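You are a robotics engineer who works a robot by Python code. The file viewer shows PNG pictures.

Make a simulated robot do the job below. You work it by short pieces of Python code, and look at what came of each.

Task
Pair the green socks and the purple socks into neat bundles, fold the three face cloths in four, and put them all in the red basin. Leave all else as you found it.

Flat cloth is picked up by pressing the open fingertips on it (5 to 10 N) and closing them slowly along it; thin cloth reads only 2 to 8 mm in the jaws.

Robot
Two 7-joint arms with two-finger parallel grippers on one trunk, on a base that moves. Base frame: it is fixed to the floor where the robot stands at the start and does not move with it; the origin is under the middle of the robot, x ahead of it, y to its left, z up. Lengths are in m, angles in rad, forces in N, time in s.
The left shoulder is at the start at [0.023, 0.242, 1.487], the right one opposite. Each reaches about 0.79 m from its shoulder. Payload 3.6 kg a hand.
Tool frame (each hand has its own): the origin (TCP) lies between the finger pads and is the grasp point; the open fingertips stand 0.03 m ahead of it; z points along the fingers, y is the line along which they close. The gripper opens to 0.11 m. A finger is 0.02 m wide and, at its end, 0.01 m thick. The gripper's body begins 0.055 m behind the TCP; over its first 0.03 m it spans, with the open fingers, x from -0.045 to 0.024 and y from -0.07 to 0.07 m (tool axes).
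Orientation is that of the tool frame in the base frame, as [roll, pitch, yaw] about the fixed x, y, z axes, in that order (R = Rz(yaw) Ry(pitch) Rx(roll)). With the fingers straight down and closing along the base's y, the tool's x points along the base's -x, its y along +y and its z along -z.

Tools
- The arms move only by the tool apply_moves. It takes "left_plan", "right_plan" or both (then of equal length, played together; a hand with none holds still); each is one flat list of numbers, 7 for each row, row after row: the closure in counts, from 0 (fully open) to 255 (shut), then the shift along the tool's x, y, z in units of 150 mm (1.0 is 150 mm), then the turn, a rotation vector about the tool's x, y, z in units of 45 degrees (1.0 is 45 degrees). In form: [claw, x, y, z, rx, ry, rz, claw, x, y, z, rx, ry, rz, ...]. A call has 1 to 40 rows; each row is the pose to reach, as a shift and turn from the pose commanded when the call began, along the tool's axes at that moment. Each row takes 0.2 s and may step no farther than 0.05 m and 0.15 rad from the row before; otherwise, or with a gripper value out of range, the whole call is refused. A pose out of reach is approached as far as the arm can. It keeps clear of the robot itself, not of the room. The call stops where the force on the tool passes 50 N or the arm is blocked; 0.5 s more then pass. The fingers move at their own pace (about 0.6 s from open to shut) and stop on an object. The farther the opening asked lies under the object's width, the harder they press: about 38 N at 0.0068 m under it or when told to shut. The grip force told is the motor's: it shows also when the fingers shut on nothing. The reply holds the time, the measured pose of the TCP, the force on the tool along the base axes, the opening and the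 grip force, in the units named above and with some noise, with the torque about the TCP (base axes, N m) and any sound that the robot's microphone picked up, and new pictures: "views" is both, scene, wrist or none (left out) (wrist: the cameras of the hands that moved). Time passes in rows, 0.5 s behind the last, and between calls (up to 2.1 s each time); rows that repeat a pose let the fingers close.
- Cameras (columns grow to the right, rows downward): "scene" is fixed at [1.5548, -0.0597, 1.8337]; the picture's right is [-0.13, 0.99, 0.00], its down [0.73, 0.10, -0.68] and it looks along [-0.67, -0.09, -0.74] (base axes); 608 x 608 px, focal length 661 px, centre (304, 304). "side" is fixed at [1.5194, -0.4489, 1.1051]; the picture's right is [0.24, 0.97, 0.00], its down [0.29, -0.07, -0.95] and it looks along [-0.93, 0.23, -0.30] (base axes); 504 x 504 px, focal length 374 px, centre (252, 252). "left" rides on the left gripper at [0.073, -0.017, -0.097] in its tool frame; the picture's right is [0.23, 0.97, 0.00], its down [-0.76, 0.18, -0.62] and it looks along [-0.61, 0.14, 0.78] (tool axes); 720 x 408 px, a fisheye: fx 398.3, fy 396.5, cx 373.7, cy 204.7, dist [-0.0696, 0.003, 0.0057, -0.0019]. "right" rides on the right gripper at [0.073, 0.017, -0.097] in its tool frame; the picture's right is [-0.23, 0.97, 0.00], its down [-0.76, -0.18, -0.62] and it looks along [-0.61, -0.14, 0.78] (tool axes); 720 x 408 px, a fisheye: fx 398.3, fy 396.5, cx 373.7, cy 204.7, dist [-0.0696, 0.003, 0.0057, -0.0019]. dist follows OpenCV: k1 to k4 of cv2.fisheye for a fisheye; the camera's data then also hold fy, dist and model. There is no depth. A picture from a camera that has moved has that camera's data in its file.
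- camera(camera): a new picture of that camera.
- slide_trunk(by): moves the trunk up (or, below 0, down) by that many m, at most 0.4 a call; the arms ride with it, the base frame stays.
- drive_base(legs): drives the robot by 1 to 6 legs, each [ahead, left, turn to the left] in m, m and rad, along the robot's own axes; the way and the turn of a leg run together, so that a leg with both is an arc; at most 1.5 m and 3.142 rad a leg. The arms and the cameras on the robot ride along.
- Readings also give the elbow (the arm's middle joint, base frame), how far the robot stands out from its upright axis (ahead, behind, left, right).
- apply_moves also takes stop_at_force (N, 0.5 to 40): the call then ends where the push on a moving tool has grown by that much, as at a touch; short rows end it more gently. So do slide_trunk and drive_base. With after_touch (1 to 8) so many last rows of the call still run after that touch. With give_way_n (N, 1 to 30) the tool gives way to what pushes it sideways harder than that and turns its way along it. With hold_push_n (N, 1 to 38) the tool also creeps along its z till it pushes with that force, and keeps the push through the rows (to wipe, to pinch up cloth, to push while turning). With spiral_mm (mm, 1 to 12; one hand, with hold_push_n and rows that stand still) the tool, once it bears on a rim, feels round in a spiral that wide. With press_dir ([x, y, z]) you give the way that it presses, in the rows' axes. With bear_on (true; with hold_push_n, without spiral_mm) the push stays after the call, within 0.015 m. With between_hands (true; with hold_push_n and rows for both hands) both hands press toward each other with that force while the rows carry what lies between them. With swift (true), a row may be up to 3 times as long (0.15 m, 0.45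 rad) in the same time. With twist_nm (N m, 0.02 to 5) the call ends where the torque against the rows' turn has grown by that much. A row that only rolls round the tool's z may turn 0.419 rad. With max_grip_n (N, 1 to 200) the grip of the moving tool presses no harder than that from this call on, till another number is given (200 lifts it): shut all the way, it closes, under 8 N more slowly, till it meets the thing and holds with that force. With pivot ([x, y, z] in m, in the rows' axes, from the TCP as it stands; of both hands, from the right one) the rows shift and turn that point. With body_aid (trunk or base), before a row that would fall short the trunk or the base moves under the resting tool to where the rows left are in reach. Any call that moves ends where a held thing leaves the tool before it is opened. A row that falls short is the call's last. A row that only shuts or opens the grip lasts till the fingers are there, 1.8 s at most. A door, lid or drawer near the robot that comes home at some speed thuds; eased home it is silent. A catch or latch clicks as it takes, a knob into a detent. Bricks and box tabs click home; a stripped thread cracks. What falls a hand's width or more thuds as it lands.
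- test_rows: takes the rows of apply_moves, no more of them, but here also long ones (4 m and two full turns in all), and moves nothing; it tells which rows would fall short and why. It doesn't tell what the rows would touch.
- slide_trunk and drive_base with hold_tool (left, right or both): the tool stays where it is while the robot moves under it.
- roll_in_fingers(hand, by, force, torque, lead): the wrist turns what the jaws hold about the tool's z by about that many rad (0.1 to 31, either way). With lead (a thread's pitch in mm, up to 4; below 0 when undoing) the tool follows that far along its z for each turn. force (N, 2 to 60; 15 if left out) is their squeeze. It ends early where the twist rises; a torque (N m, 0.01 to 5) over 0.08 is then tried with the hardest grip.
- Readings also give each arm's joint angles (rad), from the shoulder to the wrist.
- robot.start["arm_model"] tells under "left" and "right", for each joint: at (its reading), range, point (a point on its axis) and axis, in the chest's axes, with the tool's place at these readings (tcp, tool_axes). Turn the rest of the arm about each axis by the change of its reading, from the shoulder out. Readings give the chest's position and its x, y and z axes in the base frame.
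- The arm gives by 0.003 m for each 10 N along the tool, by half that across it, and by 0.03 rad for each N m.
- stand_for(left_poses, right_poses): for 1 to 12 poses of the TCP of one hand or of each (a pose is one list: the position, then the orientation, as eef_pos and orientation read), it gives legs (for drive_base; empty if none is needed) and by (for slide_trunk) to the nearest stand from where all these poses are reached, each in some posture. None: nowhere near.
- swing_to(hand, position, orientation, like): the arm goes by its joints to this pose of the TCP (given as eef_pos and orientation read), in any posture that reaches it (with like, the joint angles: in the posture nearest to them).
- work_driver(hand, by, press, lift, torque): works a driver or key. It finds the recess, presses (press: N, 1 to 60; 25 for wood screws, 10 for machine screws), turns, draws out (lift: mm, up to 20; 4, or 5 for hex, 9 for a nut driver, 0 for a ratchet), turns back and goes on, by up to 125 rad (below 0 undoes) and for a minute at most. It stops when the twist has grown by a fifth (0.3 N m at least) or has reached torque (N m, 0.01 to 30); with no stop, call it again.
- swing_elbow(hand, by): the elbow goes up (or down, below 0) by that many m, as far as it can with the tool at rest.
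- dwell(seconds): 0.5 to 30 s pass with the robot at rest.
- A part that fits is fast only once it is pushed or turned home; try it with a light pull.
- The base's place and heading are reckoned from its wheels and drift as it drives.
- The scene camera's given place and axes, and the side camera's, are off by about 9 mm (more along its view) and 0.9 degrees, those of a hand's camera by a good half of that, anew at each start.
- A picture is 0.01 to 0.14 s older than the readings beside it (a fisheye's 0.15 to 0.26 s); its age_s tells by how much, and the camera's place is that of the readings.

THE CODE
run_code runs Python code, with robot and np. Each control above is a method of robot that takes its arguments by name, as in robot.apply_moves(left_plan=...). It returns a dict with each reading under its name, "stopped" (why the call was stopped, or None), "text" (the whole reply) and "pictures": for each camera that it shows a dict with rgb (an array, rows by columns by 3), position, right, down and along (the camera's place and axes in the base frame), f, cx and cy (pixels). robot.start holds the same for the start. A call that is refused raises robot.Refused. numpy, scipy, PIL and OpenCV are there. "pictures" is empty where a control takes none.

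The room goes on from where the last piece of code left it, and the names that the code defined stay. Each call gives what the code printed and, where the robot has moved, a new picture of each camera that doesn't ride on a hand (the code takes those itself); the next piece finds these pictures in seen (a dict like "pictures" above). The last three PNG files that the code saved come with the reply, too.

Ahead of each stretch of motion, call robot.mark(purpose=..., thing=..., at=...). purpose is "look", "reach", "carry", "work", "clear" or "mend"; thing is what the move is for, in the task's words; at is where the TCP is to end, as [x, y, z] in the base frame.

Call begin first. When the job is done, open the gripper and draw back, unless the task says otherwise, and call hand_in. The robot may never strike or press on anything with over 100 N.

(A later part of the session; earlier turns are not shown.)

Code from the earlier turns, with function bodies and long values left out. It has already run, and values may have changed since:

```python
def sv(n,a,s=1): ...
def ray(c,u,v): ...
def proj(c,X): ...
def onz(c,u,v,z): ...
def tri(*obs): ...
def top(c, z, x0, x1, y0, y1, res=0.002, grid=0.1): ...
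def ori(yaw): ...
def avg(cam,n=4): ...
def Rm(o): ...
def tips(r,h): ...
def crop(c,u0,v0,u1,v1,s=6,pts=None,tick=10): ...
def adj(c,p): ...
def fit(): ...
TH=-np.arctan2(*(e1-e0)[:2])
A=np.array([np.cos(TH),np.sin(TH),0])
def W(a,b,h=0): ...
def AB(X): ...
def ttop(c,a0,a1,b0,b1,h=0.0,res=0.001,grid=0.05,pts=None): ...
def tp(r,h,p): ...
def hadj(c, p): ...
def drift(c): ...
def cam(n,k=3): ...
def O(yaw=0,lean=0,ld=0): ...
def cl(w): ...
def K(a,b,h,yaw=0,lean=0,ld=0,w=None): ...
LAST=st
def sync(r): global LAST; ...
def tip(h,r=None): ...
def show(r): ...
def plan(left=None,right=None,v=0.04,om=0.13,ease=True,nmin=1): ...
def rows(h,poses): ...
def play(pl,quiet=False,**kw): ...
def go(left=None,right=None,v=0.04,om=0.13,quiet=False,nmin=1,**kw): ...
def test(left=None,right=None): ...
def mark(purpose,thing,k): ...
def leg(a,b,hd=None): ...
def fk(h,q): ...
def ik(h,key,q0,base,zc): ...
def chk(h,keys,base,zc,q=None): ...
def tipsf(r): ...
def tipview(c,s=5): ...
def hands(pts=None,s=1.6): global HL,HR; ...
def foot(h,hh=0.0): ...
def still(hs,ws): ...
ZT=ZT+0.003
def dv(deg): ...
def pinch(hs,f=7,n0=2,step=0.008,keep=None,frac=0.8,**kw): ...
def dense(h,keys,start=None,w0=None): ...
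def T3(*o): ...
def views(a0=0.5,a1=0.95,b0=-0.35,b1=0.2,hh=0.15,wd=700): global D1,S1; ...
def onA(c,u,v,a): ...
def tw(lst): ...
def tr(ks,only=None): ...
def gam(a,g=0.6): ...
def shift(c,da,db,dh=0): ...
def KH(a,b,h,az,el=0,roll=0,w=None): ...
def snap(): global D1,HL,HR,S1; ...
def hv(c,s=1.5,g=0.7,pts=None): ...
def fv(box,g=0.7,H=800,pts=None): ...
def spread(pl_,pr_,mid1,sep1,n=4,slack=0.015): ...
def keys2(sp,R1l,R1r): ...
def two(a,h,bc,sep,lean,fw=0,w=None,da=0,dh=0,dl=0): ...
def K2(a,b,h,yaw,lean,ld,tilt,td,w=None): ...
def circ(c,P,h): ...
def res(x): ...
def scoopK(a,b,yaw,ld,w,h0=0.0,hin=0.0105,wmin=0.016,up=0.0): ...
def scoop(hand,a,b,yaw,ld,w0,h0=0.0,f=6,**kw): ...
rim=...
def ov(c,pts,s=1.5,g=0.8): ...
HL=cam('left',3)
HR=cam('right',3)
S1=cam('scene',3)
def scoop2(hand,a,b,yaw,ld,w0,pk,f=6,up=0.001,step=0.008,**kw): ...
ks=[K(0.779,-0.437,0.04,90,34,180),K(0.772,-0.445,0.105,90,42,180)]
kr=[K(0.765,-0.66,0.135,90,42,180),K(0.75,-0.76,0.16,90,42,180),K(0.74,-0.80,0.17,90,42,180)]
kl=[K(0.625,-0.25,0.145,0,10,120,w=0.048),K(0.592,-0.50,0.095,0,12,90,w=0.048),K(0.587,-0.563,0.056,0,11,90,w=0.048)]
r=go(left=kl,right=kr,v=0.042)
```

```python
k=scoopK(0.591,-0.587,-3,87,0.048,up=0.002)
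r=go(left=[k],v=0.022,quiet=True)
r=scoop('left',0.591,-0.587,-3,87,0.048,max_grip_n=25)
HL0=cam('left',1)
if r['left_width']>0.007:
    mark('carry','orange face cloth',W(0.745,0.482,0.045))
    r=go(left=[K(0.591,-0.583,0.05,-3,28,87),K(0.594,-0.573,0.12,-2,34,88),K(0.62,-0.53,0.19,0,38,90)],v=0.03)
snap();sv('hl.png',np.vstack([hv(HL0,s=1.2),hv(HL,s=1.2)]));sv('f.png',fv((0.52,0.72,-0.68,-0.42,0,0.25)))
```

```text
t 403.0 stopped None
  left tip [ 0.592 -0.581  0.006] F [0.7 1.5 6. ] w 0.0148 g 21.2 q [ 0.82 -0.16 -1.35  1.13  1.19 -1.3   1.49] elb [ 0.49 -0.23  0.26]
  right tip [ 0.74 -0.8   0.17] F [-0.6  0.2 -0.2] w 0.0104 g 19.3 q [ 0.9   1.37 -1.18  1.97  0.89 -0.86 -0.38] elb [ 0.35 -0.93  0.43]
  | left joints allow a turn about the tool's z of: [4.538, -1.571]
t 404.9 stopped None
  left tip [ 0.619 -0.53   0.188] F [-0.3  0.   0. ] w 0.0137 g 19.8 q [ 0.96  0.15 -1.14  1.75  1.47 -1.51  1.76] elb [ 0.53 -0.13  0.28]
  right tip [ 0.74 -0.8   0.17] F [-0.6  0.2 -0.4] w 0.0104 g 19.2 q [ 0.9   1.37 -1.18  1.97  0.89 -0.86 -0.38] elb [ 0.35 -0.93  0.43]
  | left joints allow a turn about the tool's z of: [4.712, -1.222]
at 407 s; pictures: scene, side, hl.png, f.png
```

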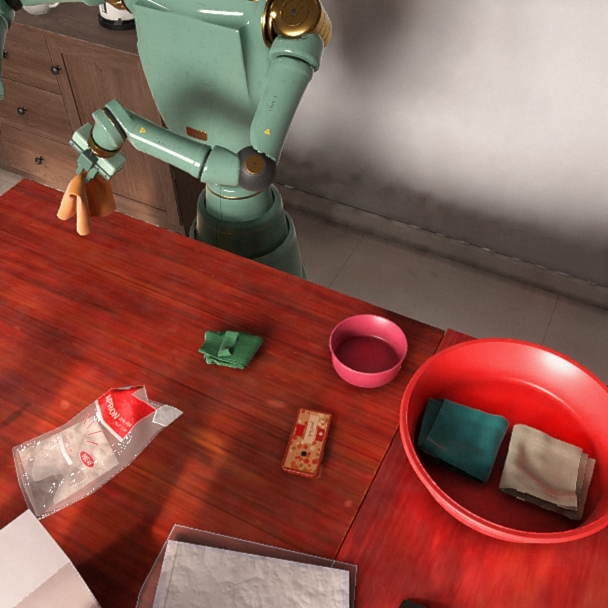

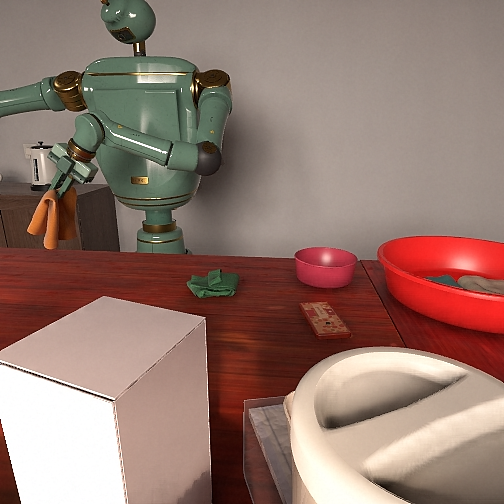

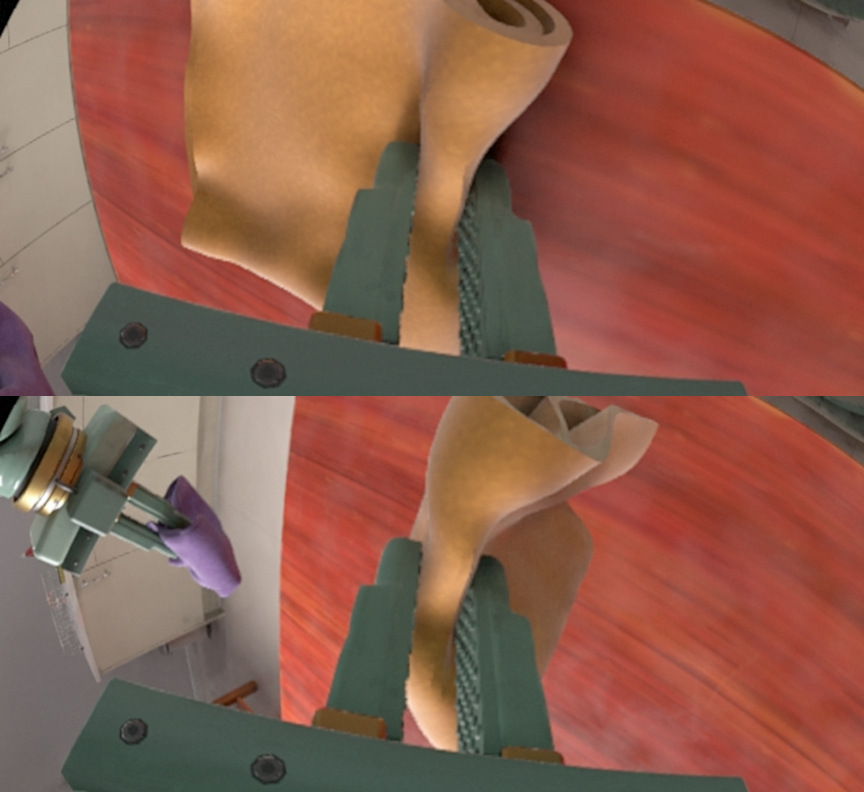

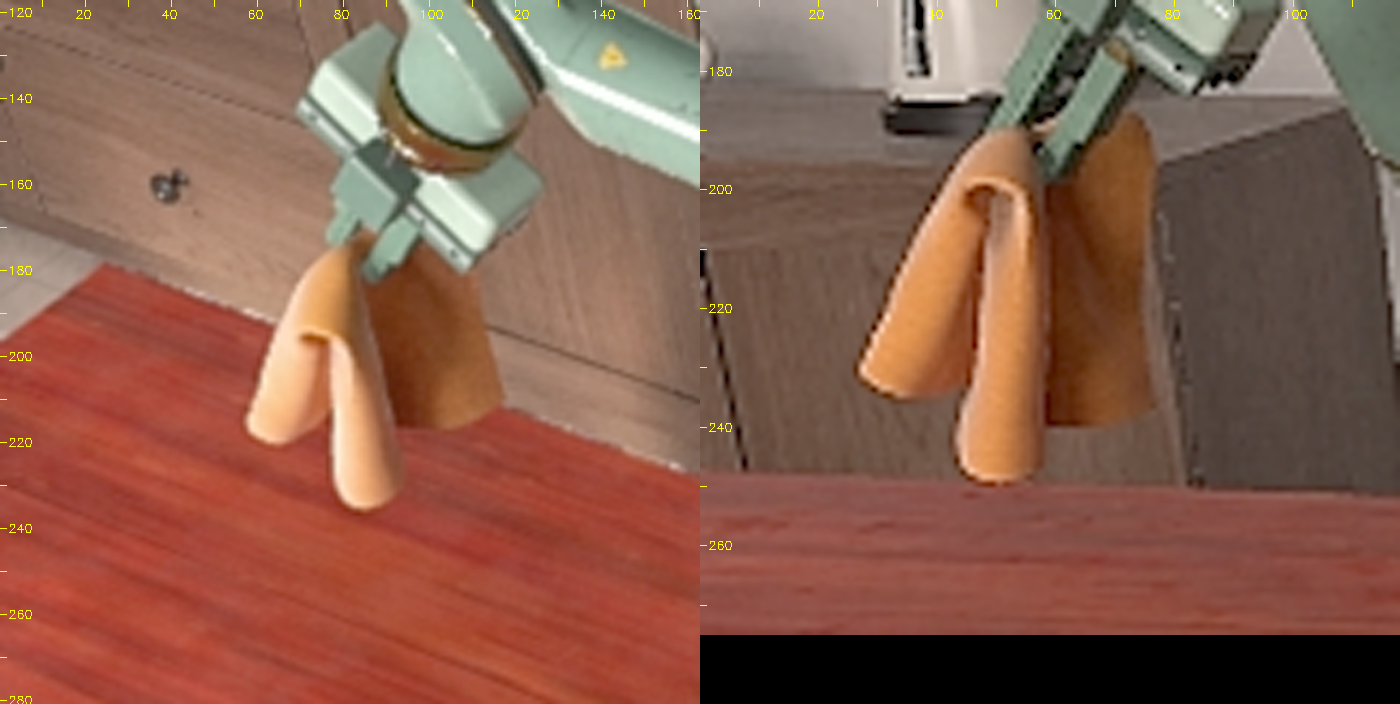

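```python
r=go(left=[K(0.69,-0.54,0.228,0,39,90),K(0.748,-0.555,0.24,0,39,90)],v=0.035,quiet=True)
r=robot.drive_base(legs=[leg(0.225,0.445)]);sync(r);show(r);print(AB(np.r_[r['robot x, y, heading'][:2],ZT]))
snap();sv('hl.png',ov(HL,rim));sv('f.png',fv((0.6,0.9,0.12,0.45,0,0.28)));sv('hr.png',hv(HR))
```

```text
t 413.6 stopped None
  left tip [0.745 0.297 0.24 ] F [-0.7  0.   0.3] w 0.0133 g 21.6 q [ 1.21 -0.07 -1.    1.14  1.68 -1.51  1.4 ] elb [0.55 0.65 0.35]
  right tip [0.744 0.052 0.17 ] F [-0.8  0.   0. ] w 0.0104 g 19.3 q [ 0.9   1.37 -1.18  1.97  0.89 -0.86 -0.38] elb [ 0.36 -0.1   0.43]
[0.2154 0.4483 0.    ]
at 416 s; pictures: scene, side, hl.png, f.png, hr.png
```

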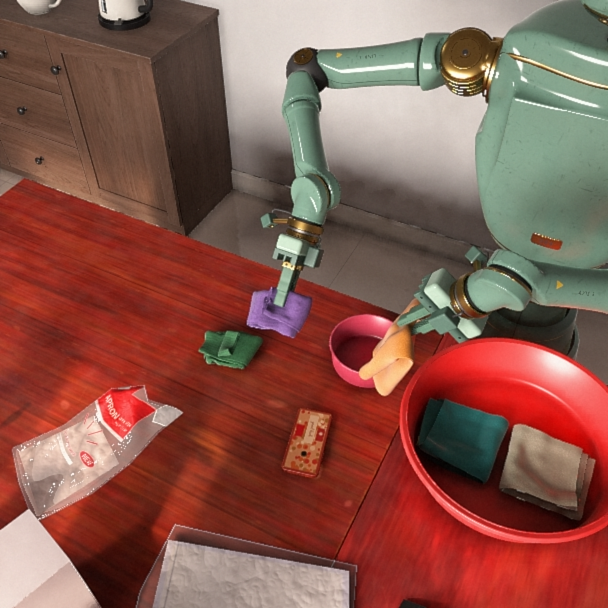

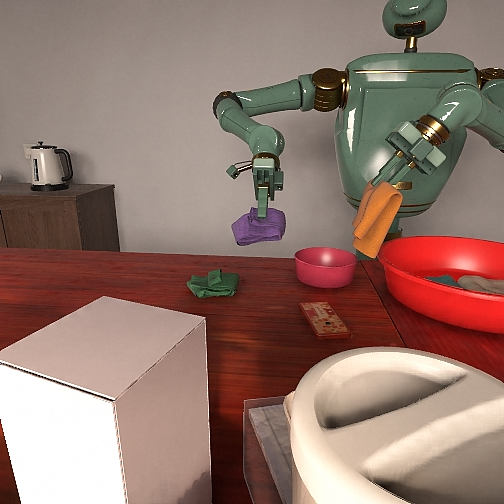

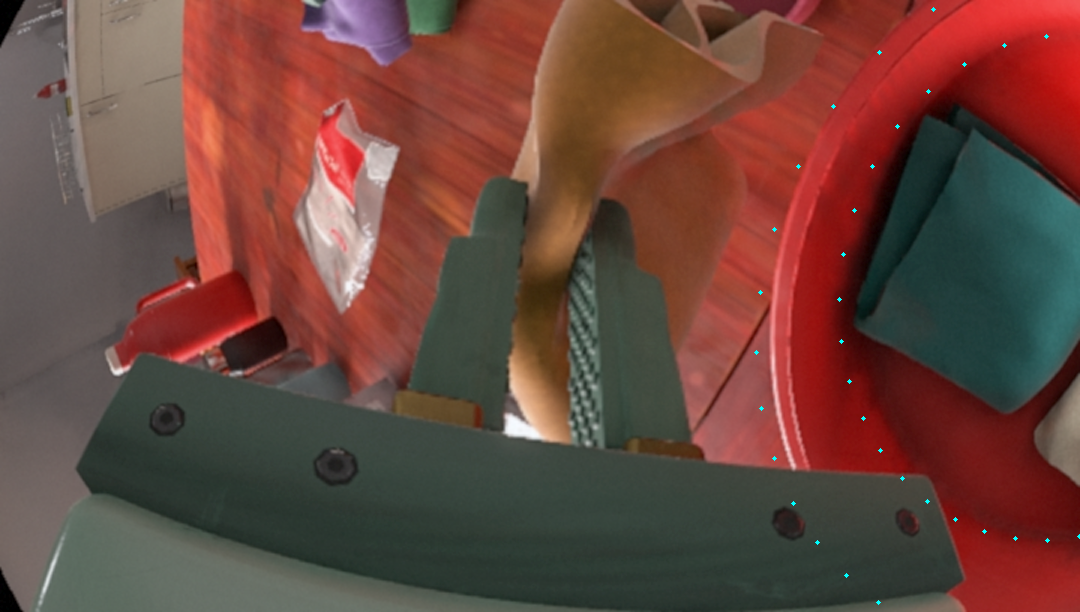

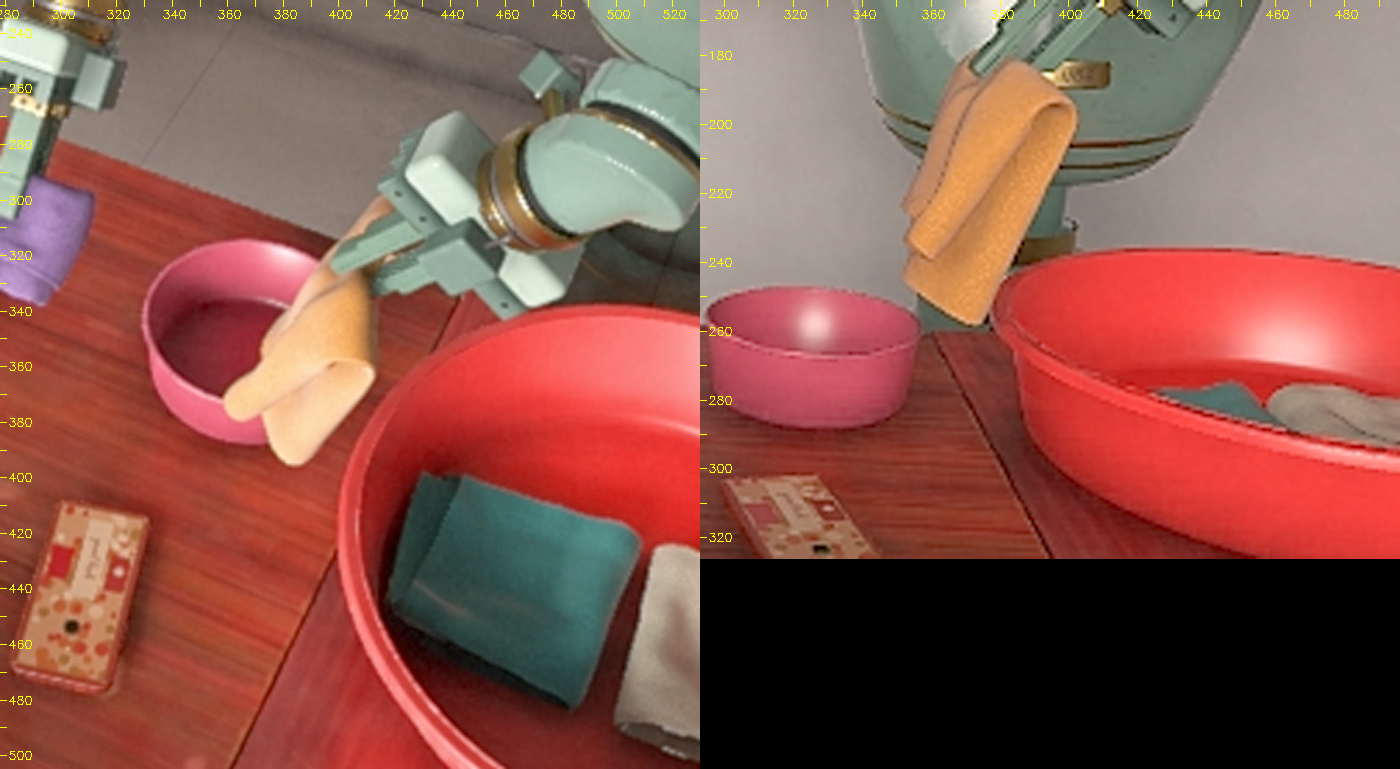

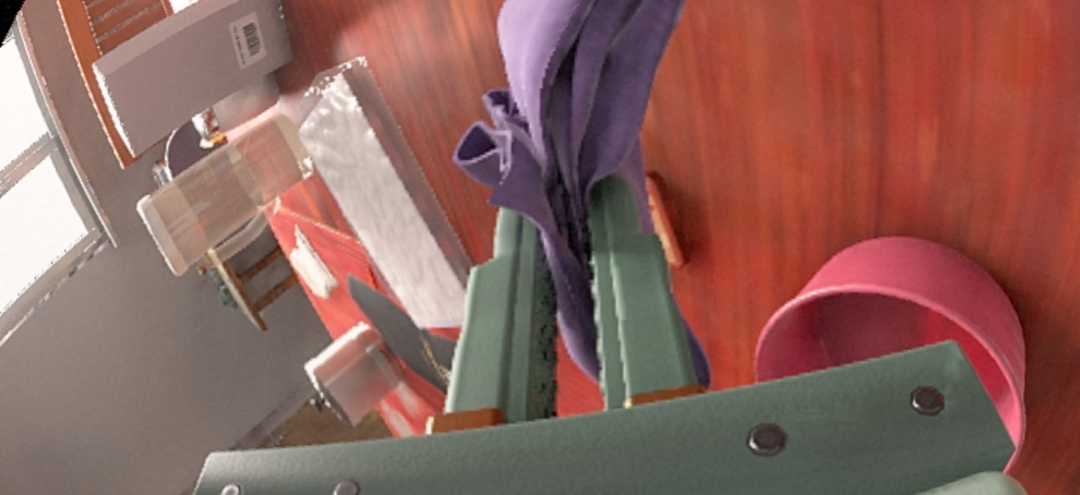

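```python
print(LAST['robot x, y, heading'][2]-TH)
sv('t2.png',gam(np.hstack([ttop(S1,0.62,0.9,0.28,0.6,0.012,0.0005),ttop(HL,0.62,0.9,0.28,0.6,0.012,0.0005)]),0.7))
tps=[tp(LAST,h,[0,y*(LAST[h+'_width']/2+0.005),0.03]) for h in('left','right') for y in(-1,1)]
sv('f.png',fv((0.68,0.8,-0.02,0.38,0.15,0.27),pts=tps))
for nm,(u,v),hh in[('near corner',(820/1.5,33/1.5),0.115),('rim in',(945/1.5,20/1.5),0.087),('rim in2',(800/1.5,250/1.5),0.087),('rim in3',(790/1.5,370/1.5),0.087)]:
    print(nm,AB(onz(HL,u,v,ZT+hh)).round(3))
```

```text
0.027257161392884033
near corner [0.685 0.309 0.115]
rim in [0.652 0.35  0.087]
rim in2 [0.783 0.336 0.087]
rim in3 [0.842 0.364 0.087]
at 416 s; pictures: t2.png, f.png
```

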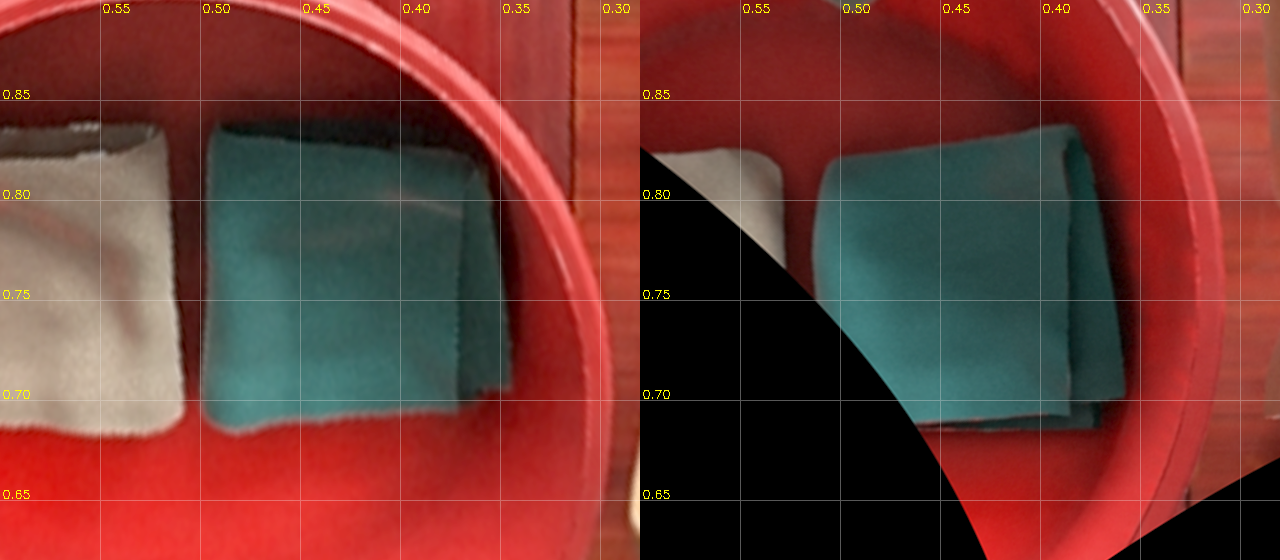

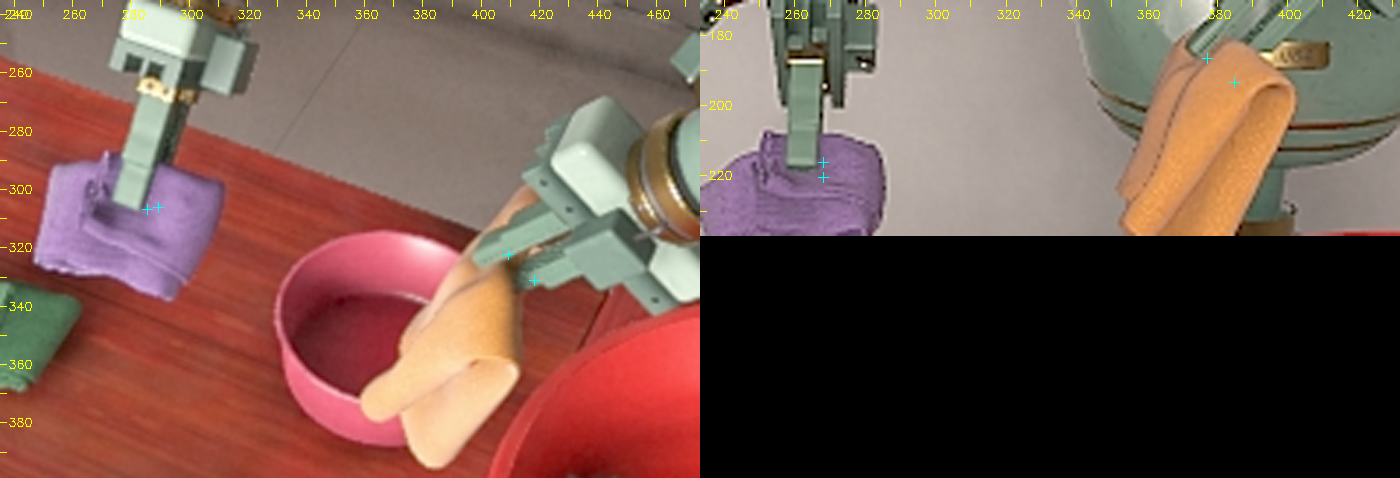

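```python
mark('carry','orange face cloth',W(0.745,0.492,0.045))
ks=[K(0.745,0.300,0.21,0,40,90),K(0.745,0.325,0.184,0,41,90),K(0.745,0.37,0.159,0,43,90),K(0.745,0.415,0.134,0,45,90),K(0.745,0.453,0.102,0,46,90),K(0.745,0.478,0.072,0,47,90)]
test(left=ks)
r=go(left=ks,v=0.022)
snap();sv('hl.png',hv(HL));sv('f.png',fv((0.62,0.9,0.28,0.62,0,0.14)))
```

```text
every row is in reach
t 418.6 stopped None
  left tip [0.745 0.478 0.072] F [-0.2 -0.3  0.1] w 0.0122 g 21.1 q [ 0.83  0.28 -0.81  1.1   1.82 -1.39  0.7 ] elb [0.48 0.76 0.26]
  right tip [0.744 0.051 0.17 ] F [-0.7 -0.1  0. ] w 0.0104 g 19.7 q [ 0.9   1.37 -1.18  1.97  0.89 -0.86 -0.38] elb [ 0.36 -0.1   0.43]
  | left joints allow a turn about the tool's z of: [3.665, -2.793]
at 419 s; pictures: scene, side, hl.png, f.png
```

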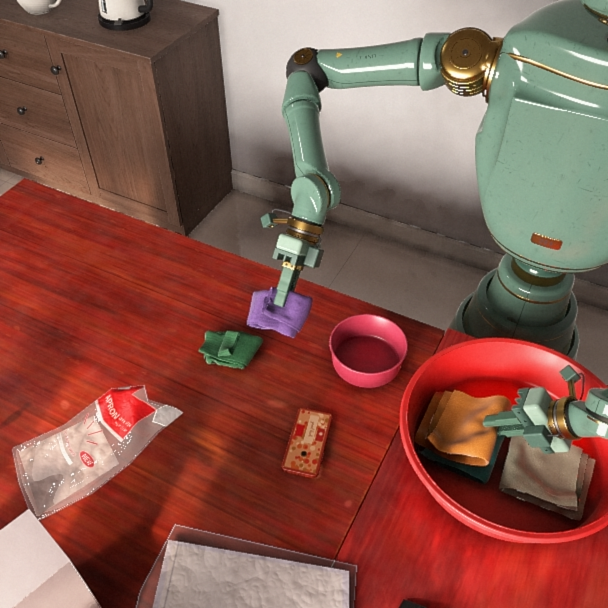

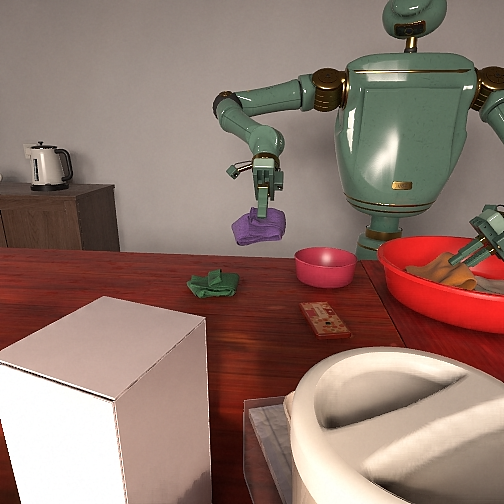

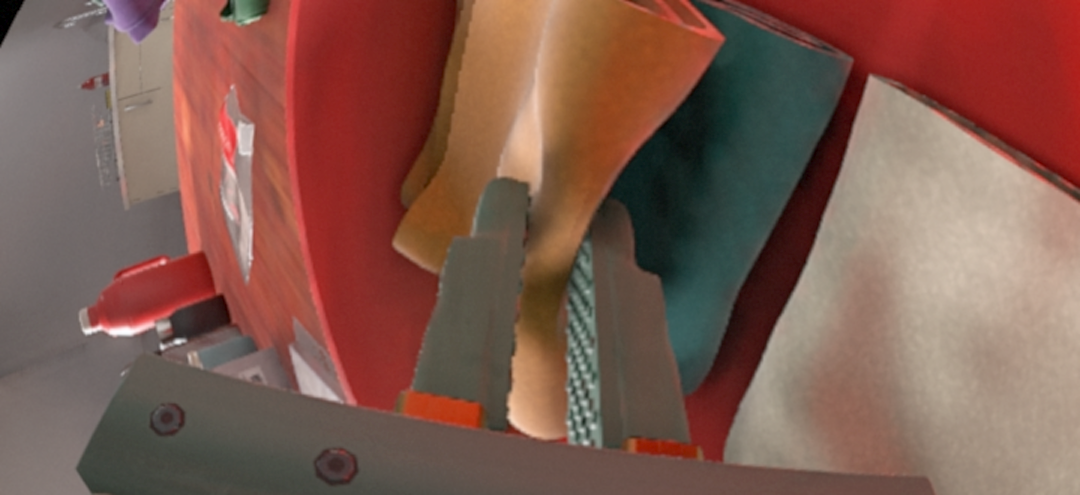

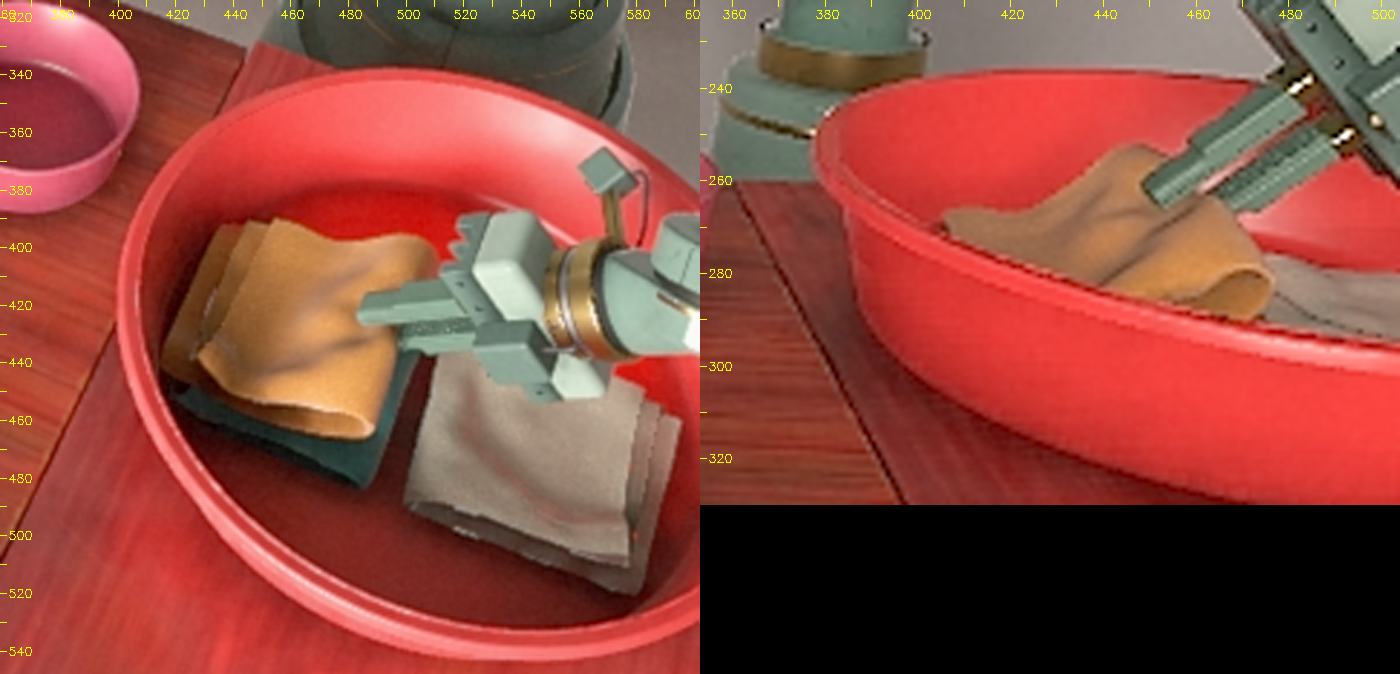

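```python
r=go(left=[K(0.745,0.49,0.056,0,48,90),K(0.745,0.497,0.042,0,49,90)],v=0.012)
snap();sv('hl.png',hv(HL));sv('t2.png',gam(ttop(S1,0.62,0.9,0.3,0.6,0.03,0.0004),0.7))
```

```text
t 420.0 stopped None
  left tip [0.745 0.497 0.042] F [-0.7 -0.5  0.1] w 0.0107 g 20.7 q [ 0.8   0.26 -0.75  0.96  1.88 -1.39  0.52] elb [0.48 0.75 0.26]
  right tip [0.744 0.051 0.17 ] F [-0.7  0.   0. ] w 0.0104 g 19.1 q [ 0.9   1.37 -1.18  1.97  0.89 -0.86 -0.38] elb [ 0.36 -0.1   0.43]
  | left joints allow a turn about the tool's z of: [3.491, -2.618]
at 420 s; pictures: scene, side, hl.png, t2.png
```

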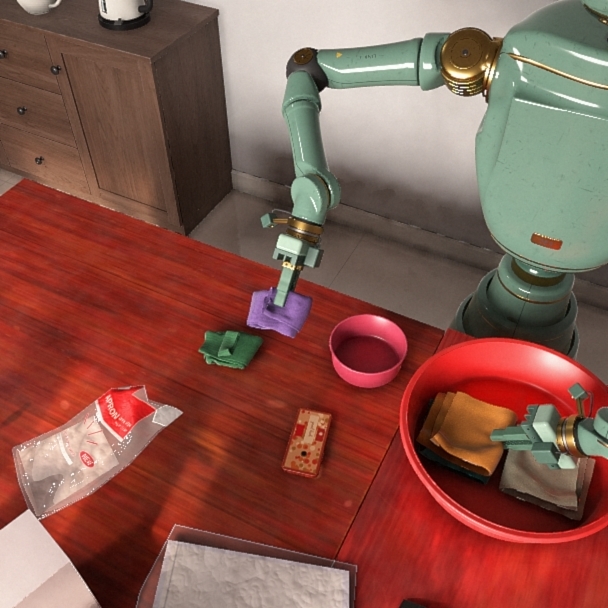

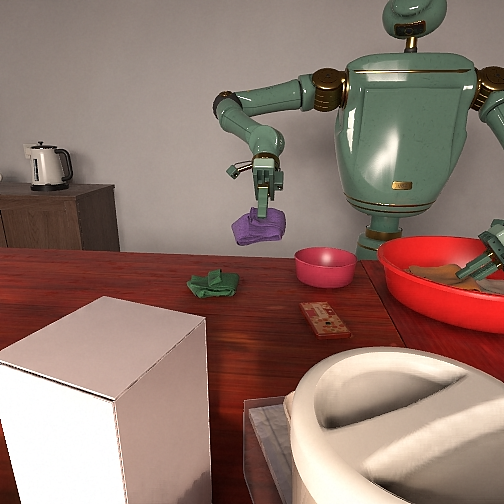

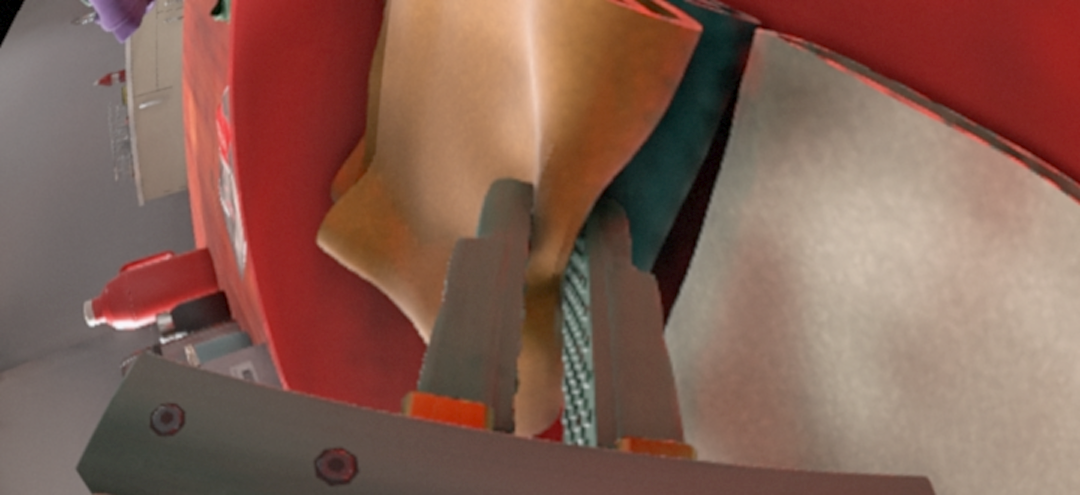

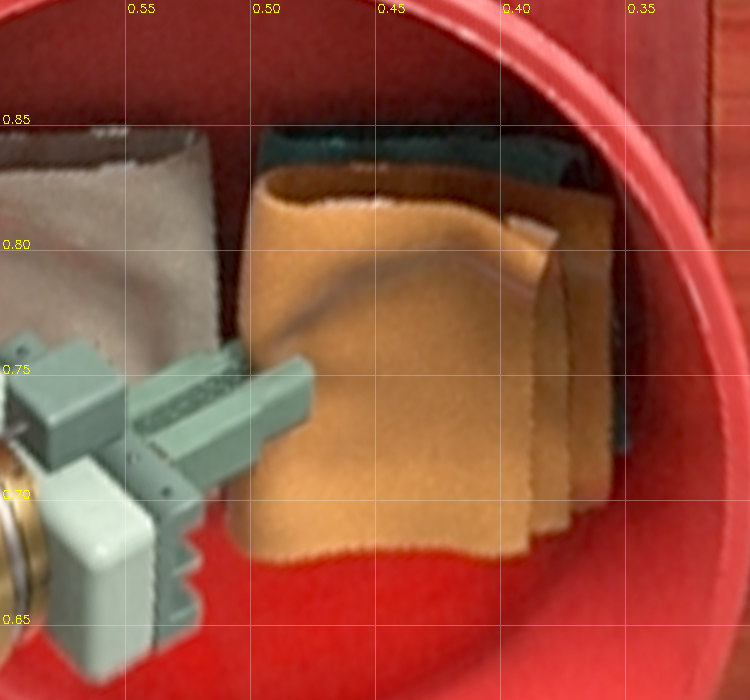

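```python
mark('clear','orange face cloth',W(0.735,0.535,0.11))
r=go(left=[K(0.745,0.497,0.05,0,49,90,w=0.034)],v=0.02,nmin=3,quiet=True)
r=go(left=[K(0.745,0.517,0.052,0,49,90,w=0.034),K(0.744,0.541,0.06,0,46,90,w=0.034),K(0.738,0.548,0.085,0,34,90,w=0.034),K(0.73,0.535,0.11,0,20,90,w=0.034)],v=0.022)
HL=cam('left',3);S1=cam('scene',3);D1=cam('side',3)
sv('hl.png',hv(HL));sv('t2.png',gam(np.hstack([ttop(S1,0.64,0.88,0.32,0.56,0.032,0.0004),ttop(HL,0.63,0.87,0.335,0.575,0.032,0.0004)]),0.7))
sv('d.png',gam(crop(D1,390,240,504,305,10),0.6))
```

```text
t 422.8 stopped None
  left tip [0.73  0.536 0.111] F [-0.7 -0.2  0.1] w 0.0337 g 0.0 q [ 1.01  0.42 -1.03  1.42  1.7  -1.7   1.29] elb [0.51 0.8  0.31]
  right tip [0.744 0.052 0.17 ] F [-0.7  0.   0. ] w 0.0104 g 19.7 q [ 0.9   1.37 -1.18  1.97  0.89 -0.86 -0.38] elb [ 0.36 -0.1   0.43]
  | left joints allow a turn about the tool's z of: [4.189, -1.745]
at 423 s; pictures: scene, side, hl.png, t2.png, d.png
```

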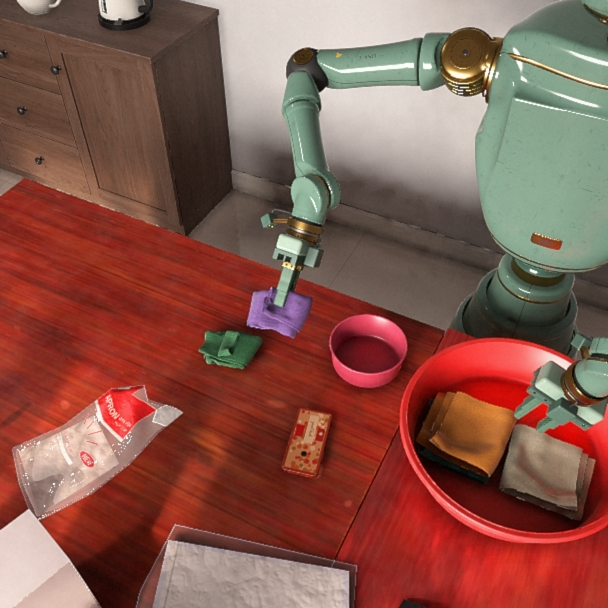

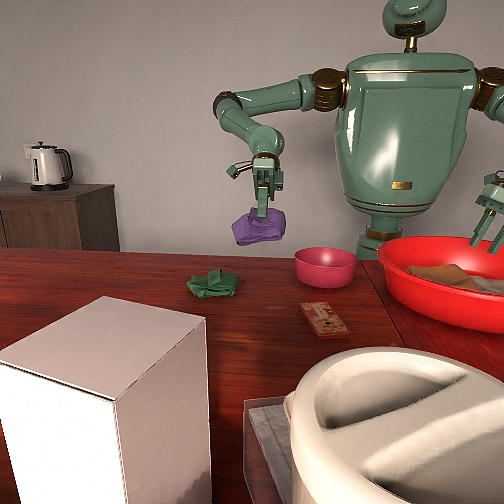

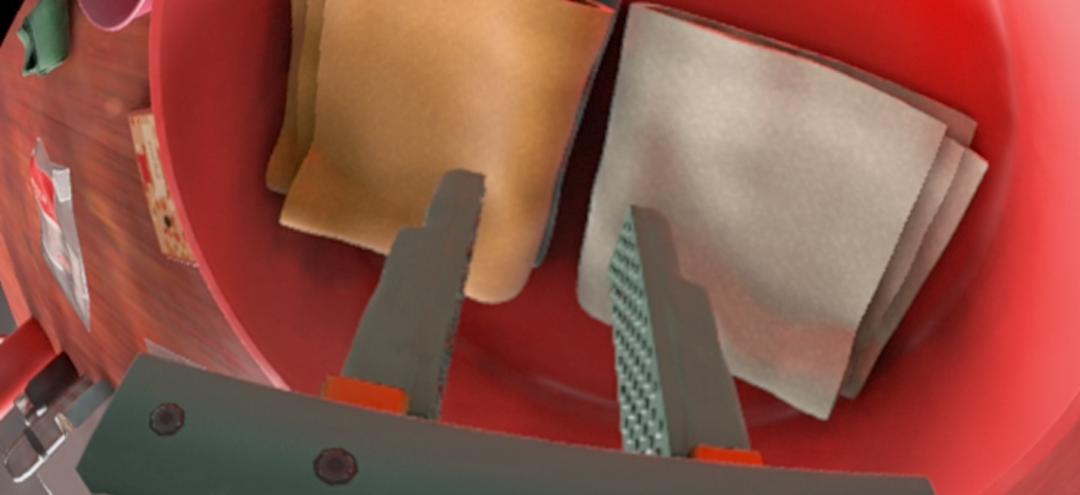

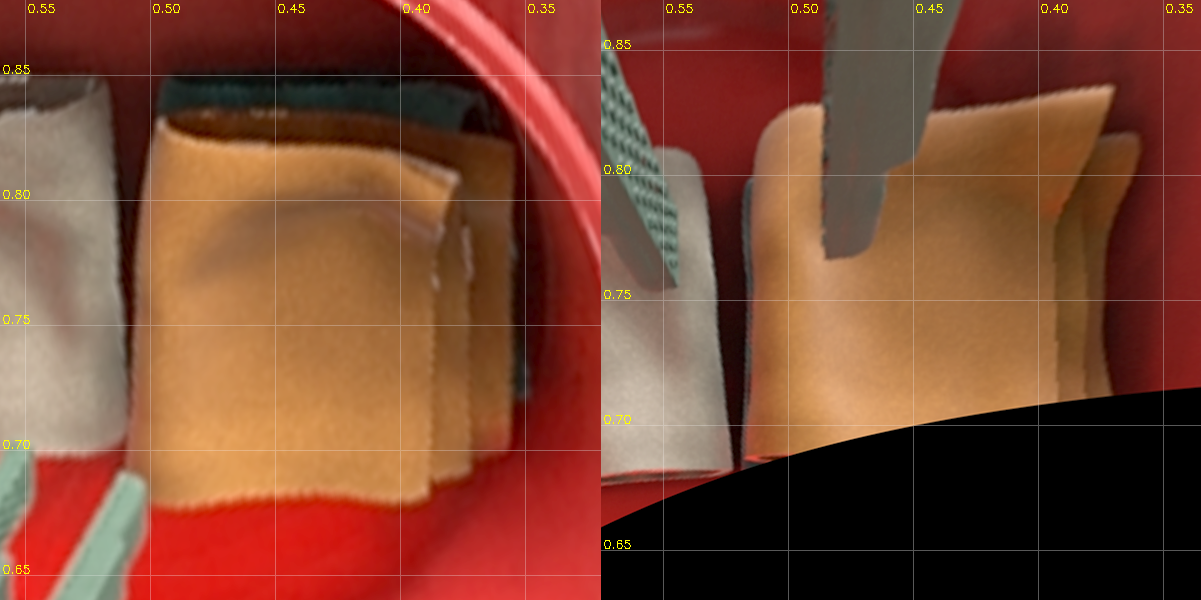

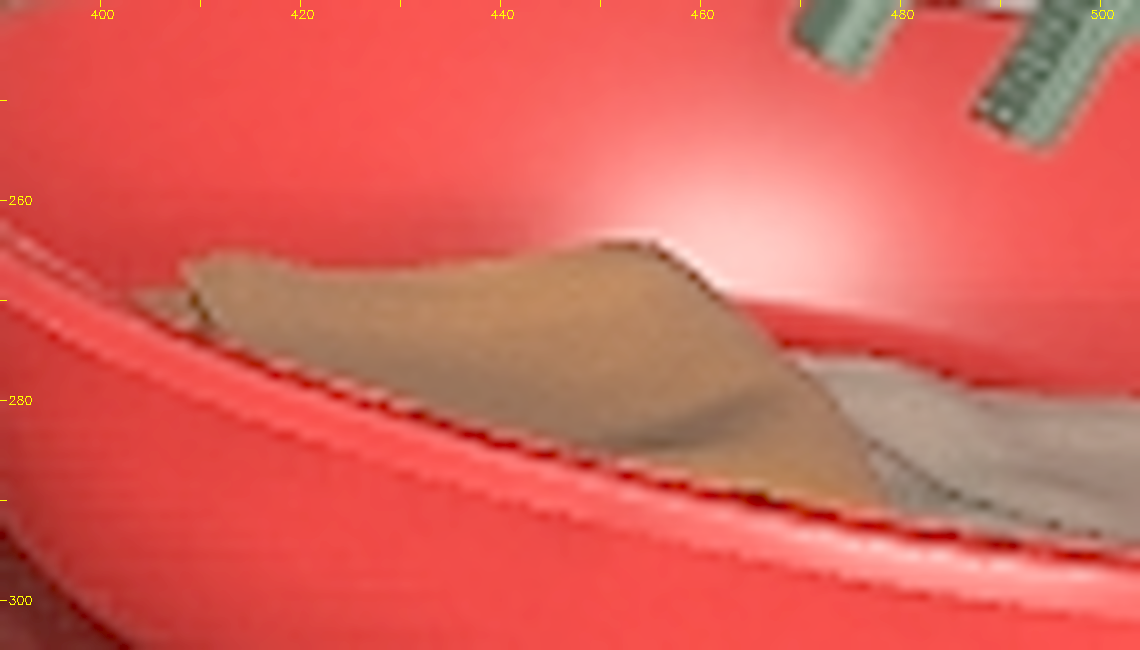

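```python
def ona(c,u,v,a):
    o,d=ray(c,u,v);t=(a-o@A)/(d@A);return AB(o+t*d).round(3)
print('near top',[ona(D1,453,264,a) for a in(0.685,0.695)])
print('near L1 corner',[ona(D1,409,266,a) for a in(0.68,0.69)])
print('beige near top',[ona(D1,475,275.5,a) for a in(0.69,0.7)])
sv('s.png',gam(crop(S1,410,385,530,495,8),0.6))
```

```text
near top [array([0.685, 0.503, 0.054]), array([0.695, 0.498, 0.058])]
near L1 corner [array([0.68 , 0.401, 0.043]), array([0.69 , 0.398, 0.047])]
beige near top [array([0.69 , 0.556, 0.028]), array([0.7  , 0.551, 0.032])]
at 423 s; pictures: s.png
```

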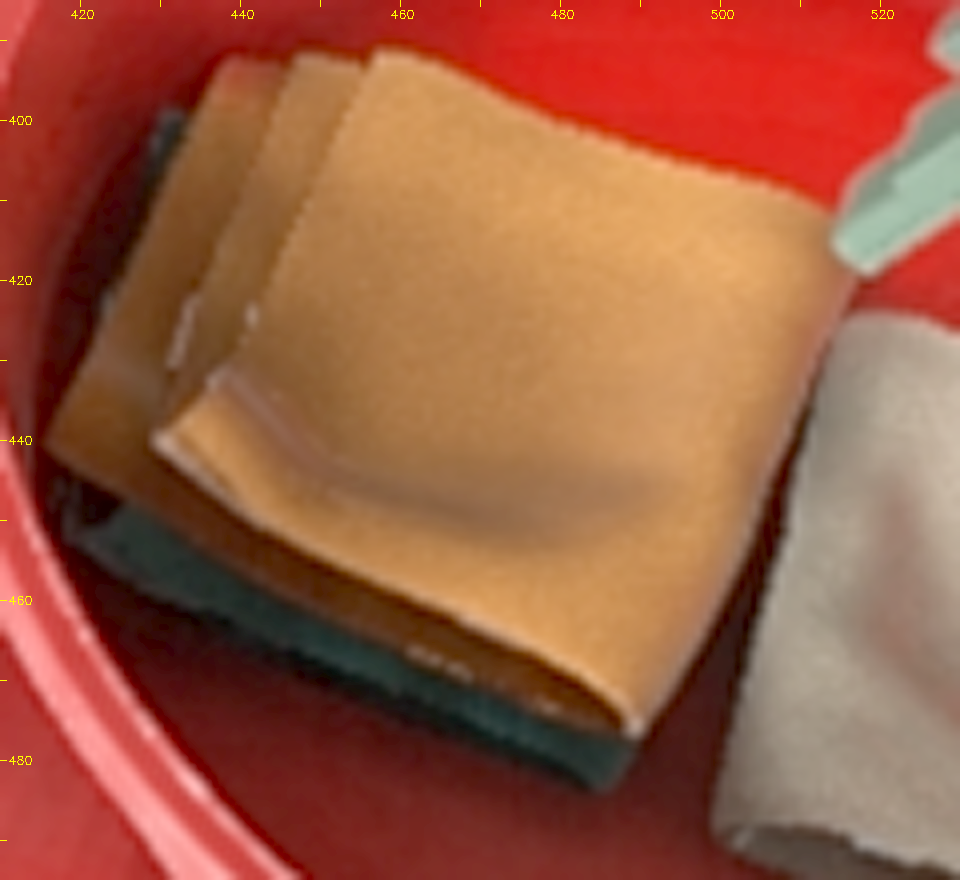

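```python
mark('mend','orange face cloth',K(0.738,0.478,0.043,0,12,90))
r=go(left=[K(0.736,0.507,0.07,0,14,90,w=0.0),K(0.738,0.499,0.047,0,12,90,w=0.0)],v=0.022,quiet=True)
r=go(left=[K(0.738,0.495,0.0435,0,12,90),K(0.738,0.484,0.043,0,12,90)],v=0.005)
HL=cam('left',2);S1=cam('scene',3)
sv('hl.png',hv(HL));sv('s.png',gam(crop(S1,410,385,530,495,8),0.6))
```

```text
t 425.5 stopped None
  left tip [0.738 0.484 0.044] F [0.2 0.4 0. ] w 0.0 g 29.8 q [ 1.01  0.17 -1.14  1.12  1.48 -1.63  1.26] elb [0.52 0.72 0.3 ]
  right tip [0.744 0.051 0.17 ] F [-0.7 -0.1 -0.1] w 0.0104 g 19.8 q [ 0.9   1.37 -1.18  1.97  0.89 -0.86 -0.38] elb [ 0.36 -0.1   0.43]
  | left joints allow a turn about the tool's z of: [4.189, -1.745]
at 426 s; pictures: scene, side, hl.png, s.png
```

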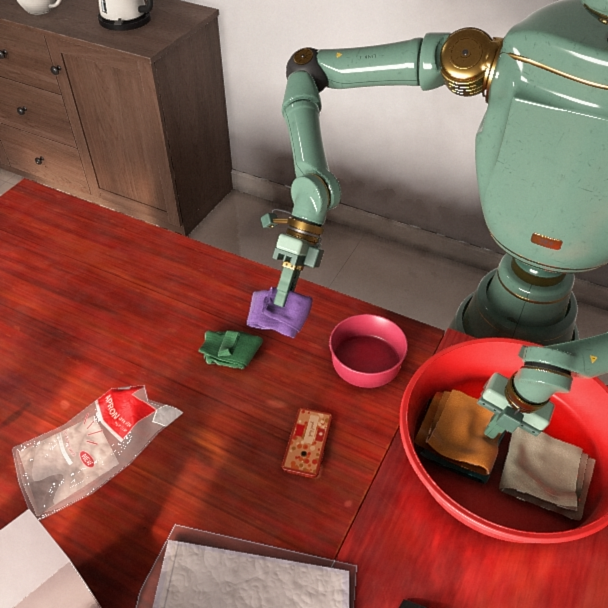

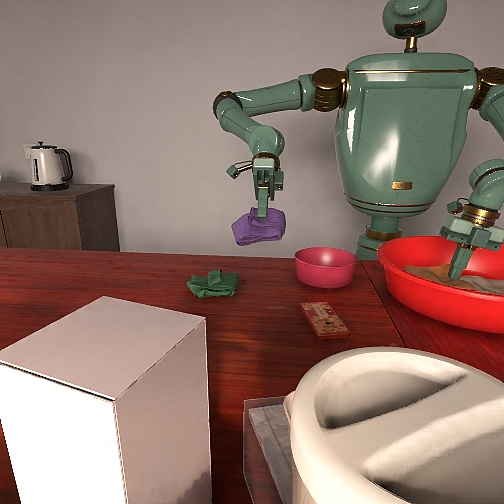

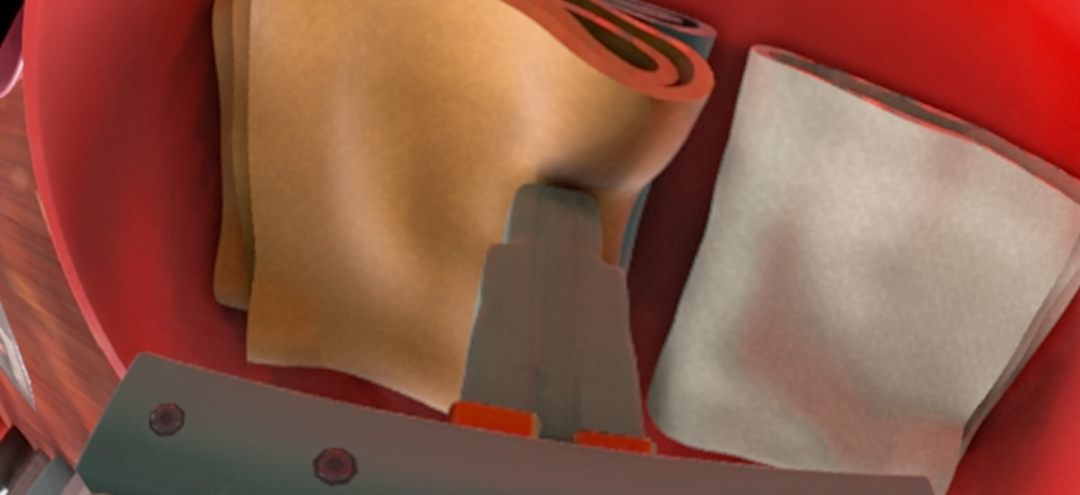

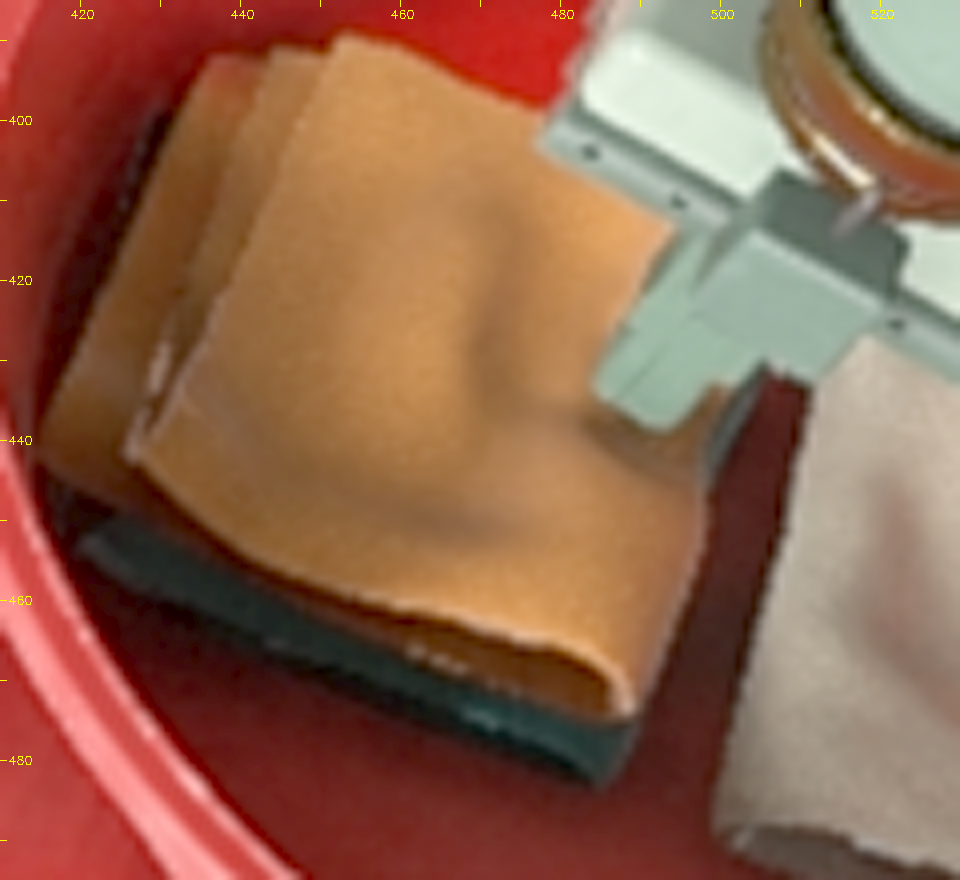

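```python
r=go(left=[K(0.738,0.470,0.0435,0,12,90)],v=0.005)
HL=cam('left',2);S1=cam('scene',3)
sv('hl.png',hv(HL));sv('s.png',gam(crop(S1,410,380,530,495,8),0.6))
```

```text
t 427.2 stopped None
  left tip [0.738 0.47  0.044] F [0.2 0.7 1. ] w 0.0 g 29.5 q [ 1.02  0.13 -1.14  1.08  1.48 -1.61  1.25] elb [0.52 0.71 0.3 ]
  right tip [0.744 0.051 0.17 ] F [-0.7  0.1 -0.1] w 0.0104 g 19.7 q [ 0.9   1.37 -1.18  1.97  0.89 -0.86 -0.38] elb [ 0.36 -0.1   0.43]
  | left joints allow a turn about the tool's z of: [4.189, -1.745]
at 427 s; pictures: scene, side, hl.png, s.png
```

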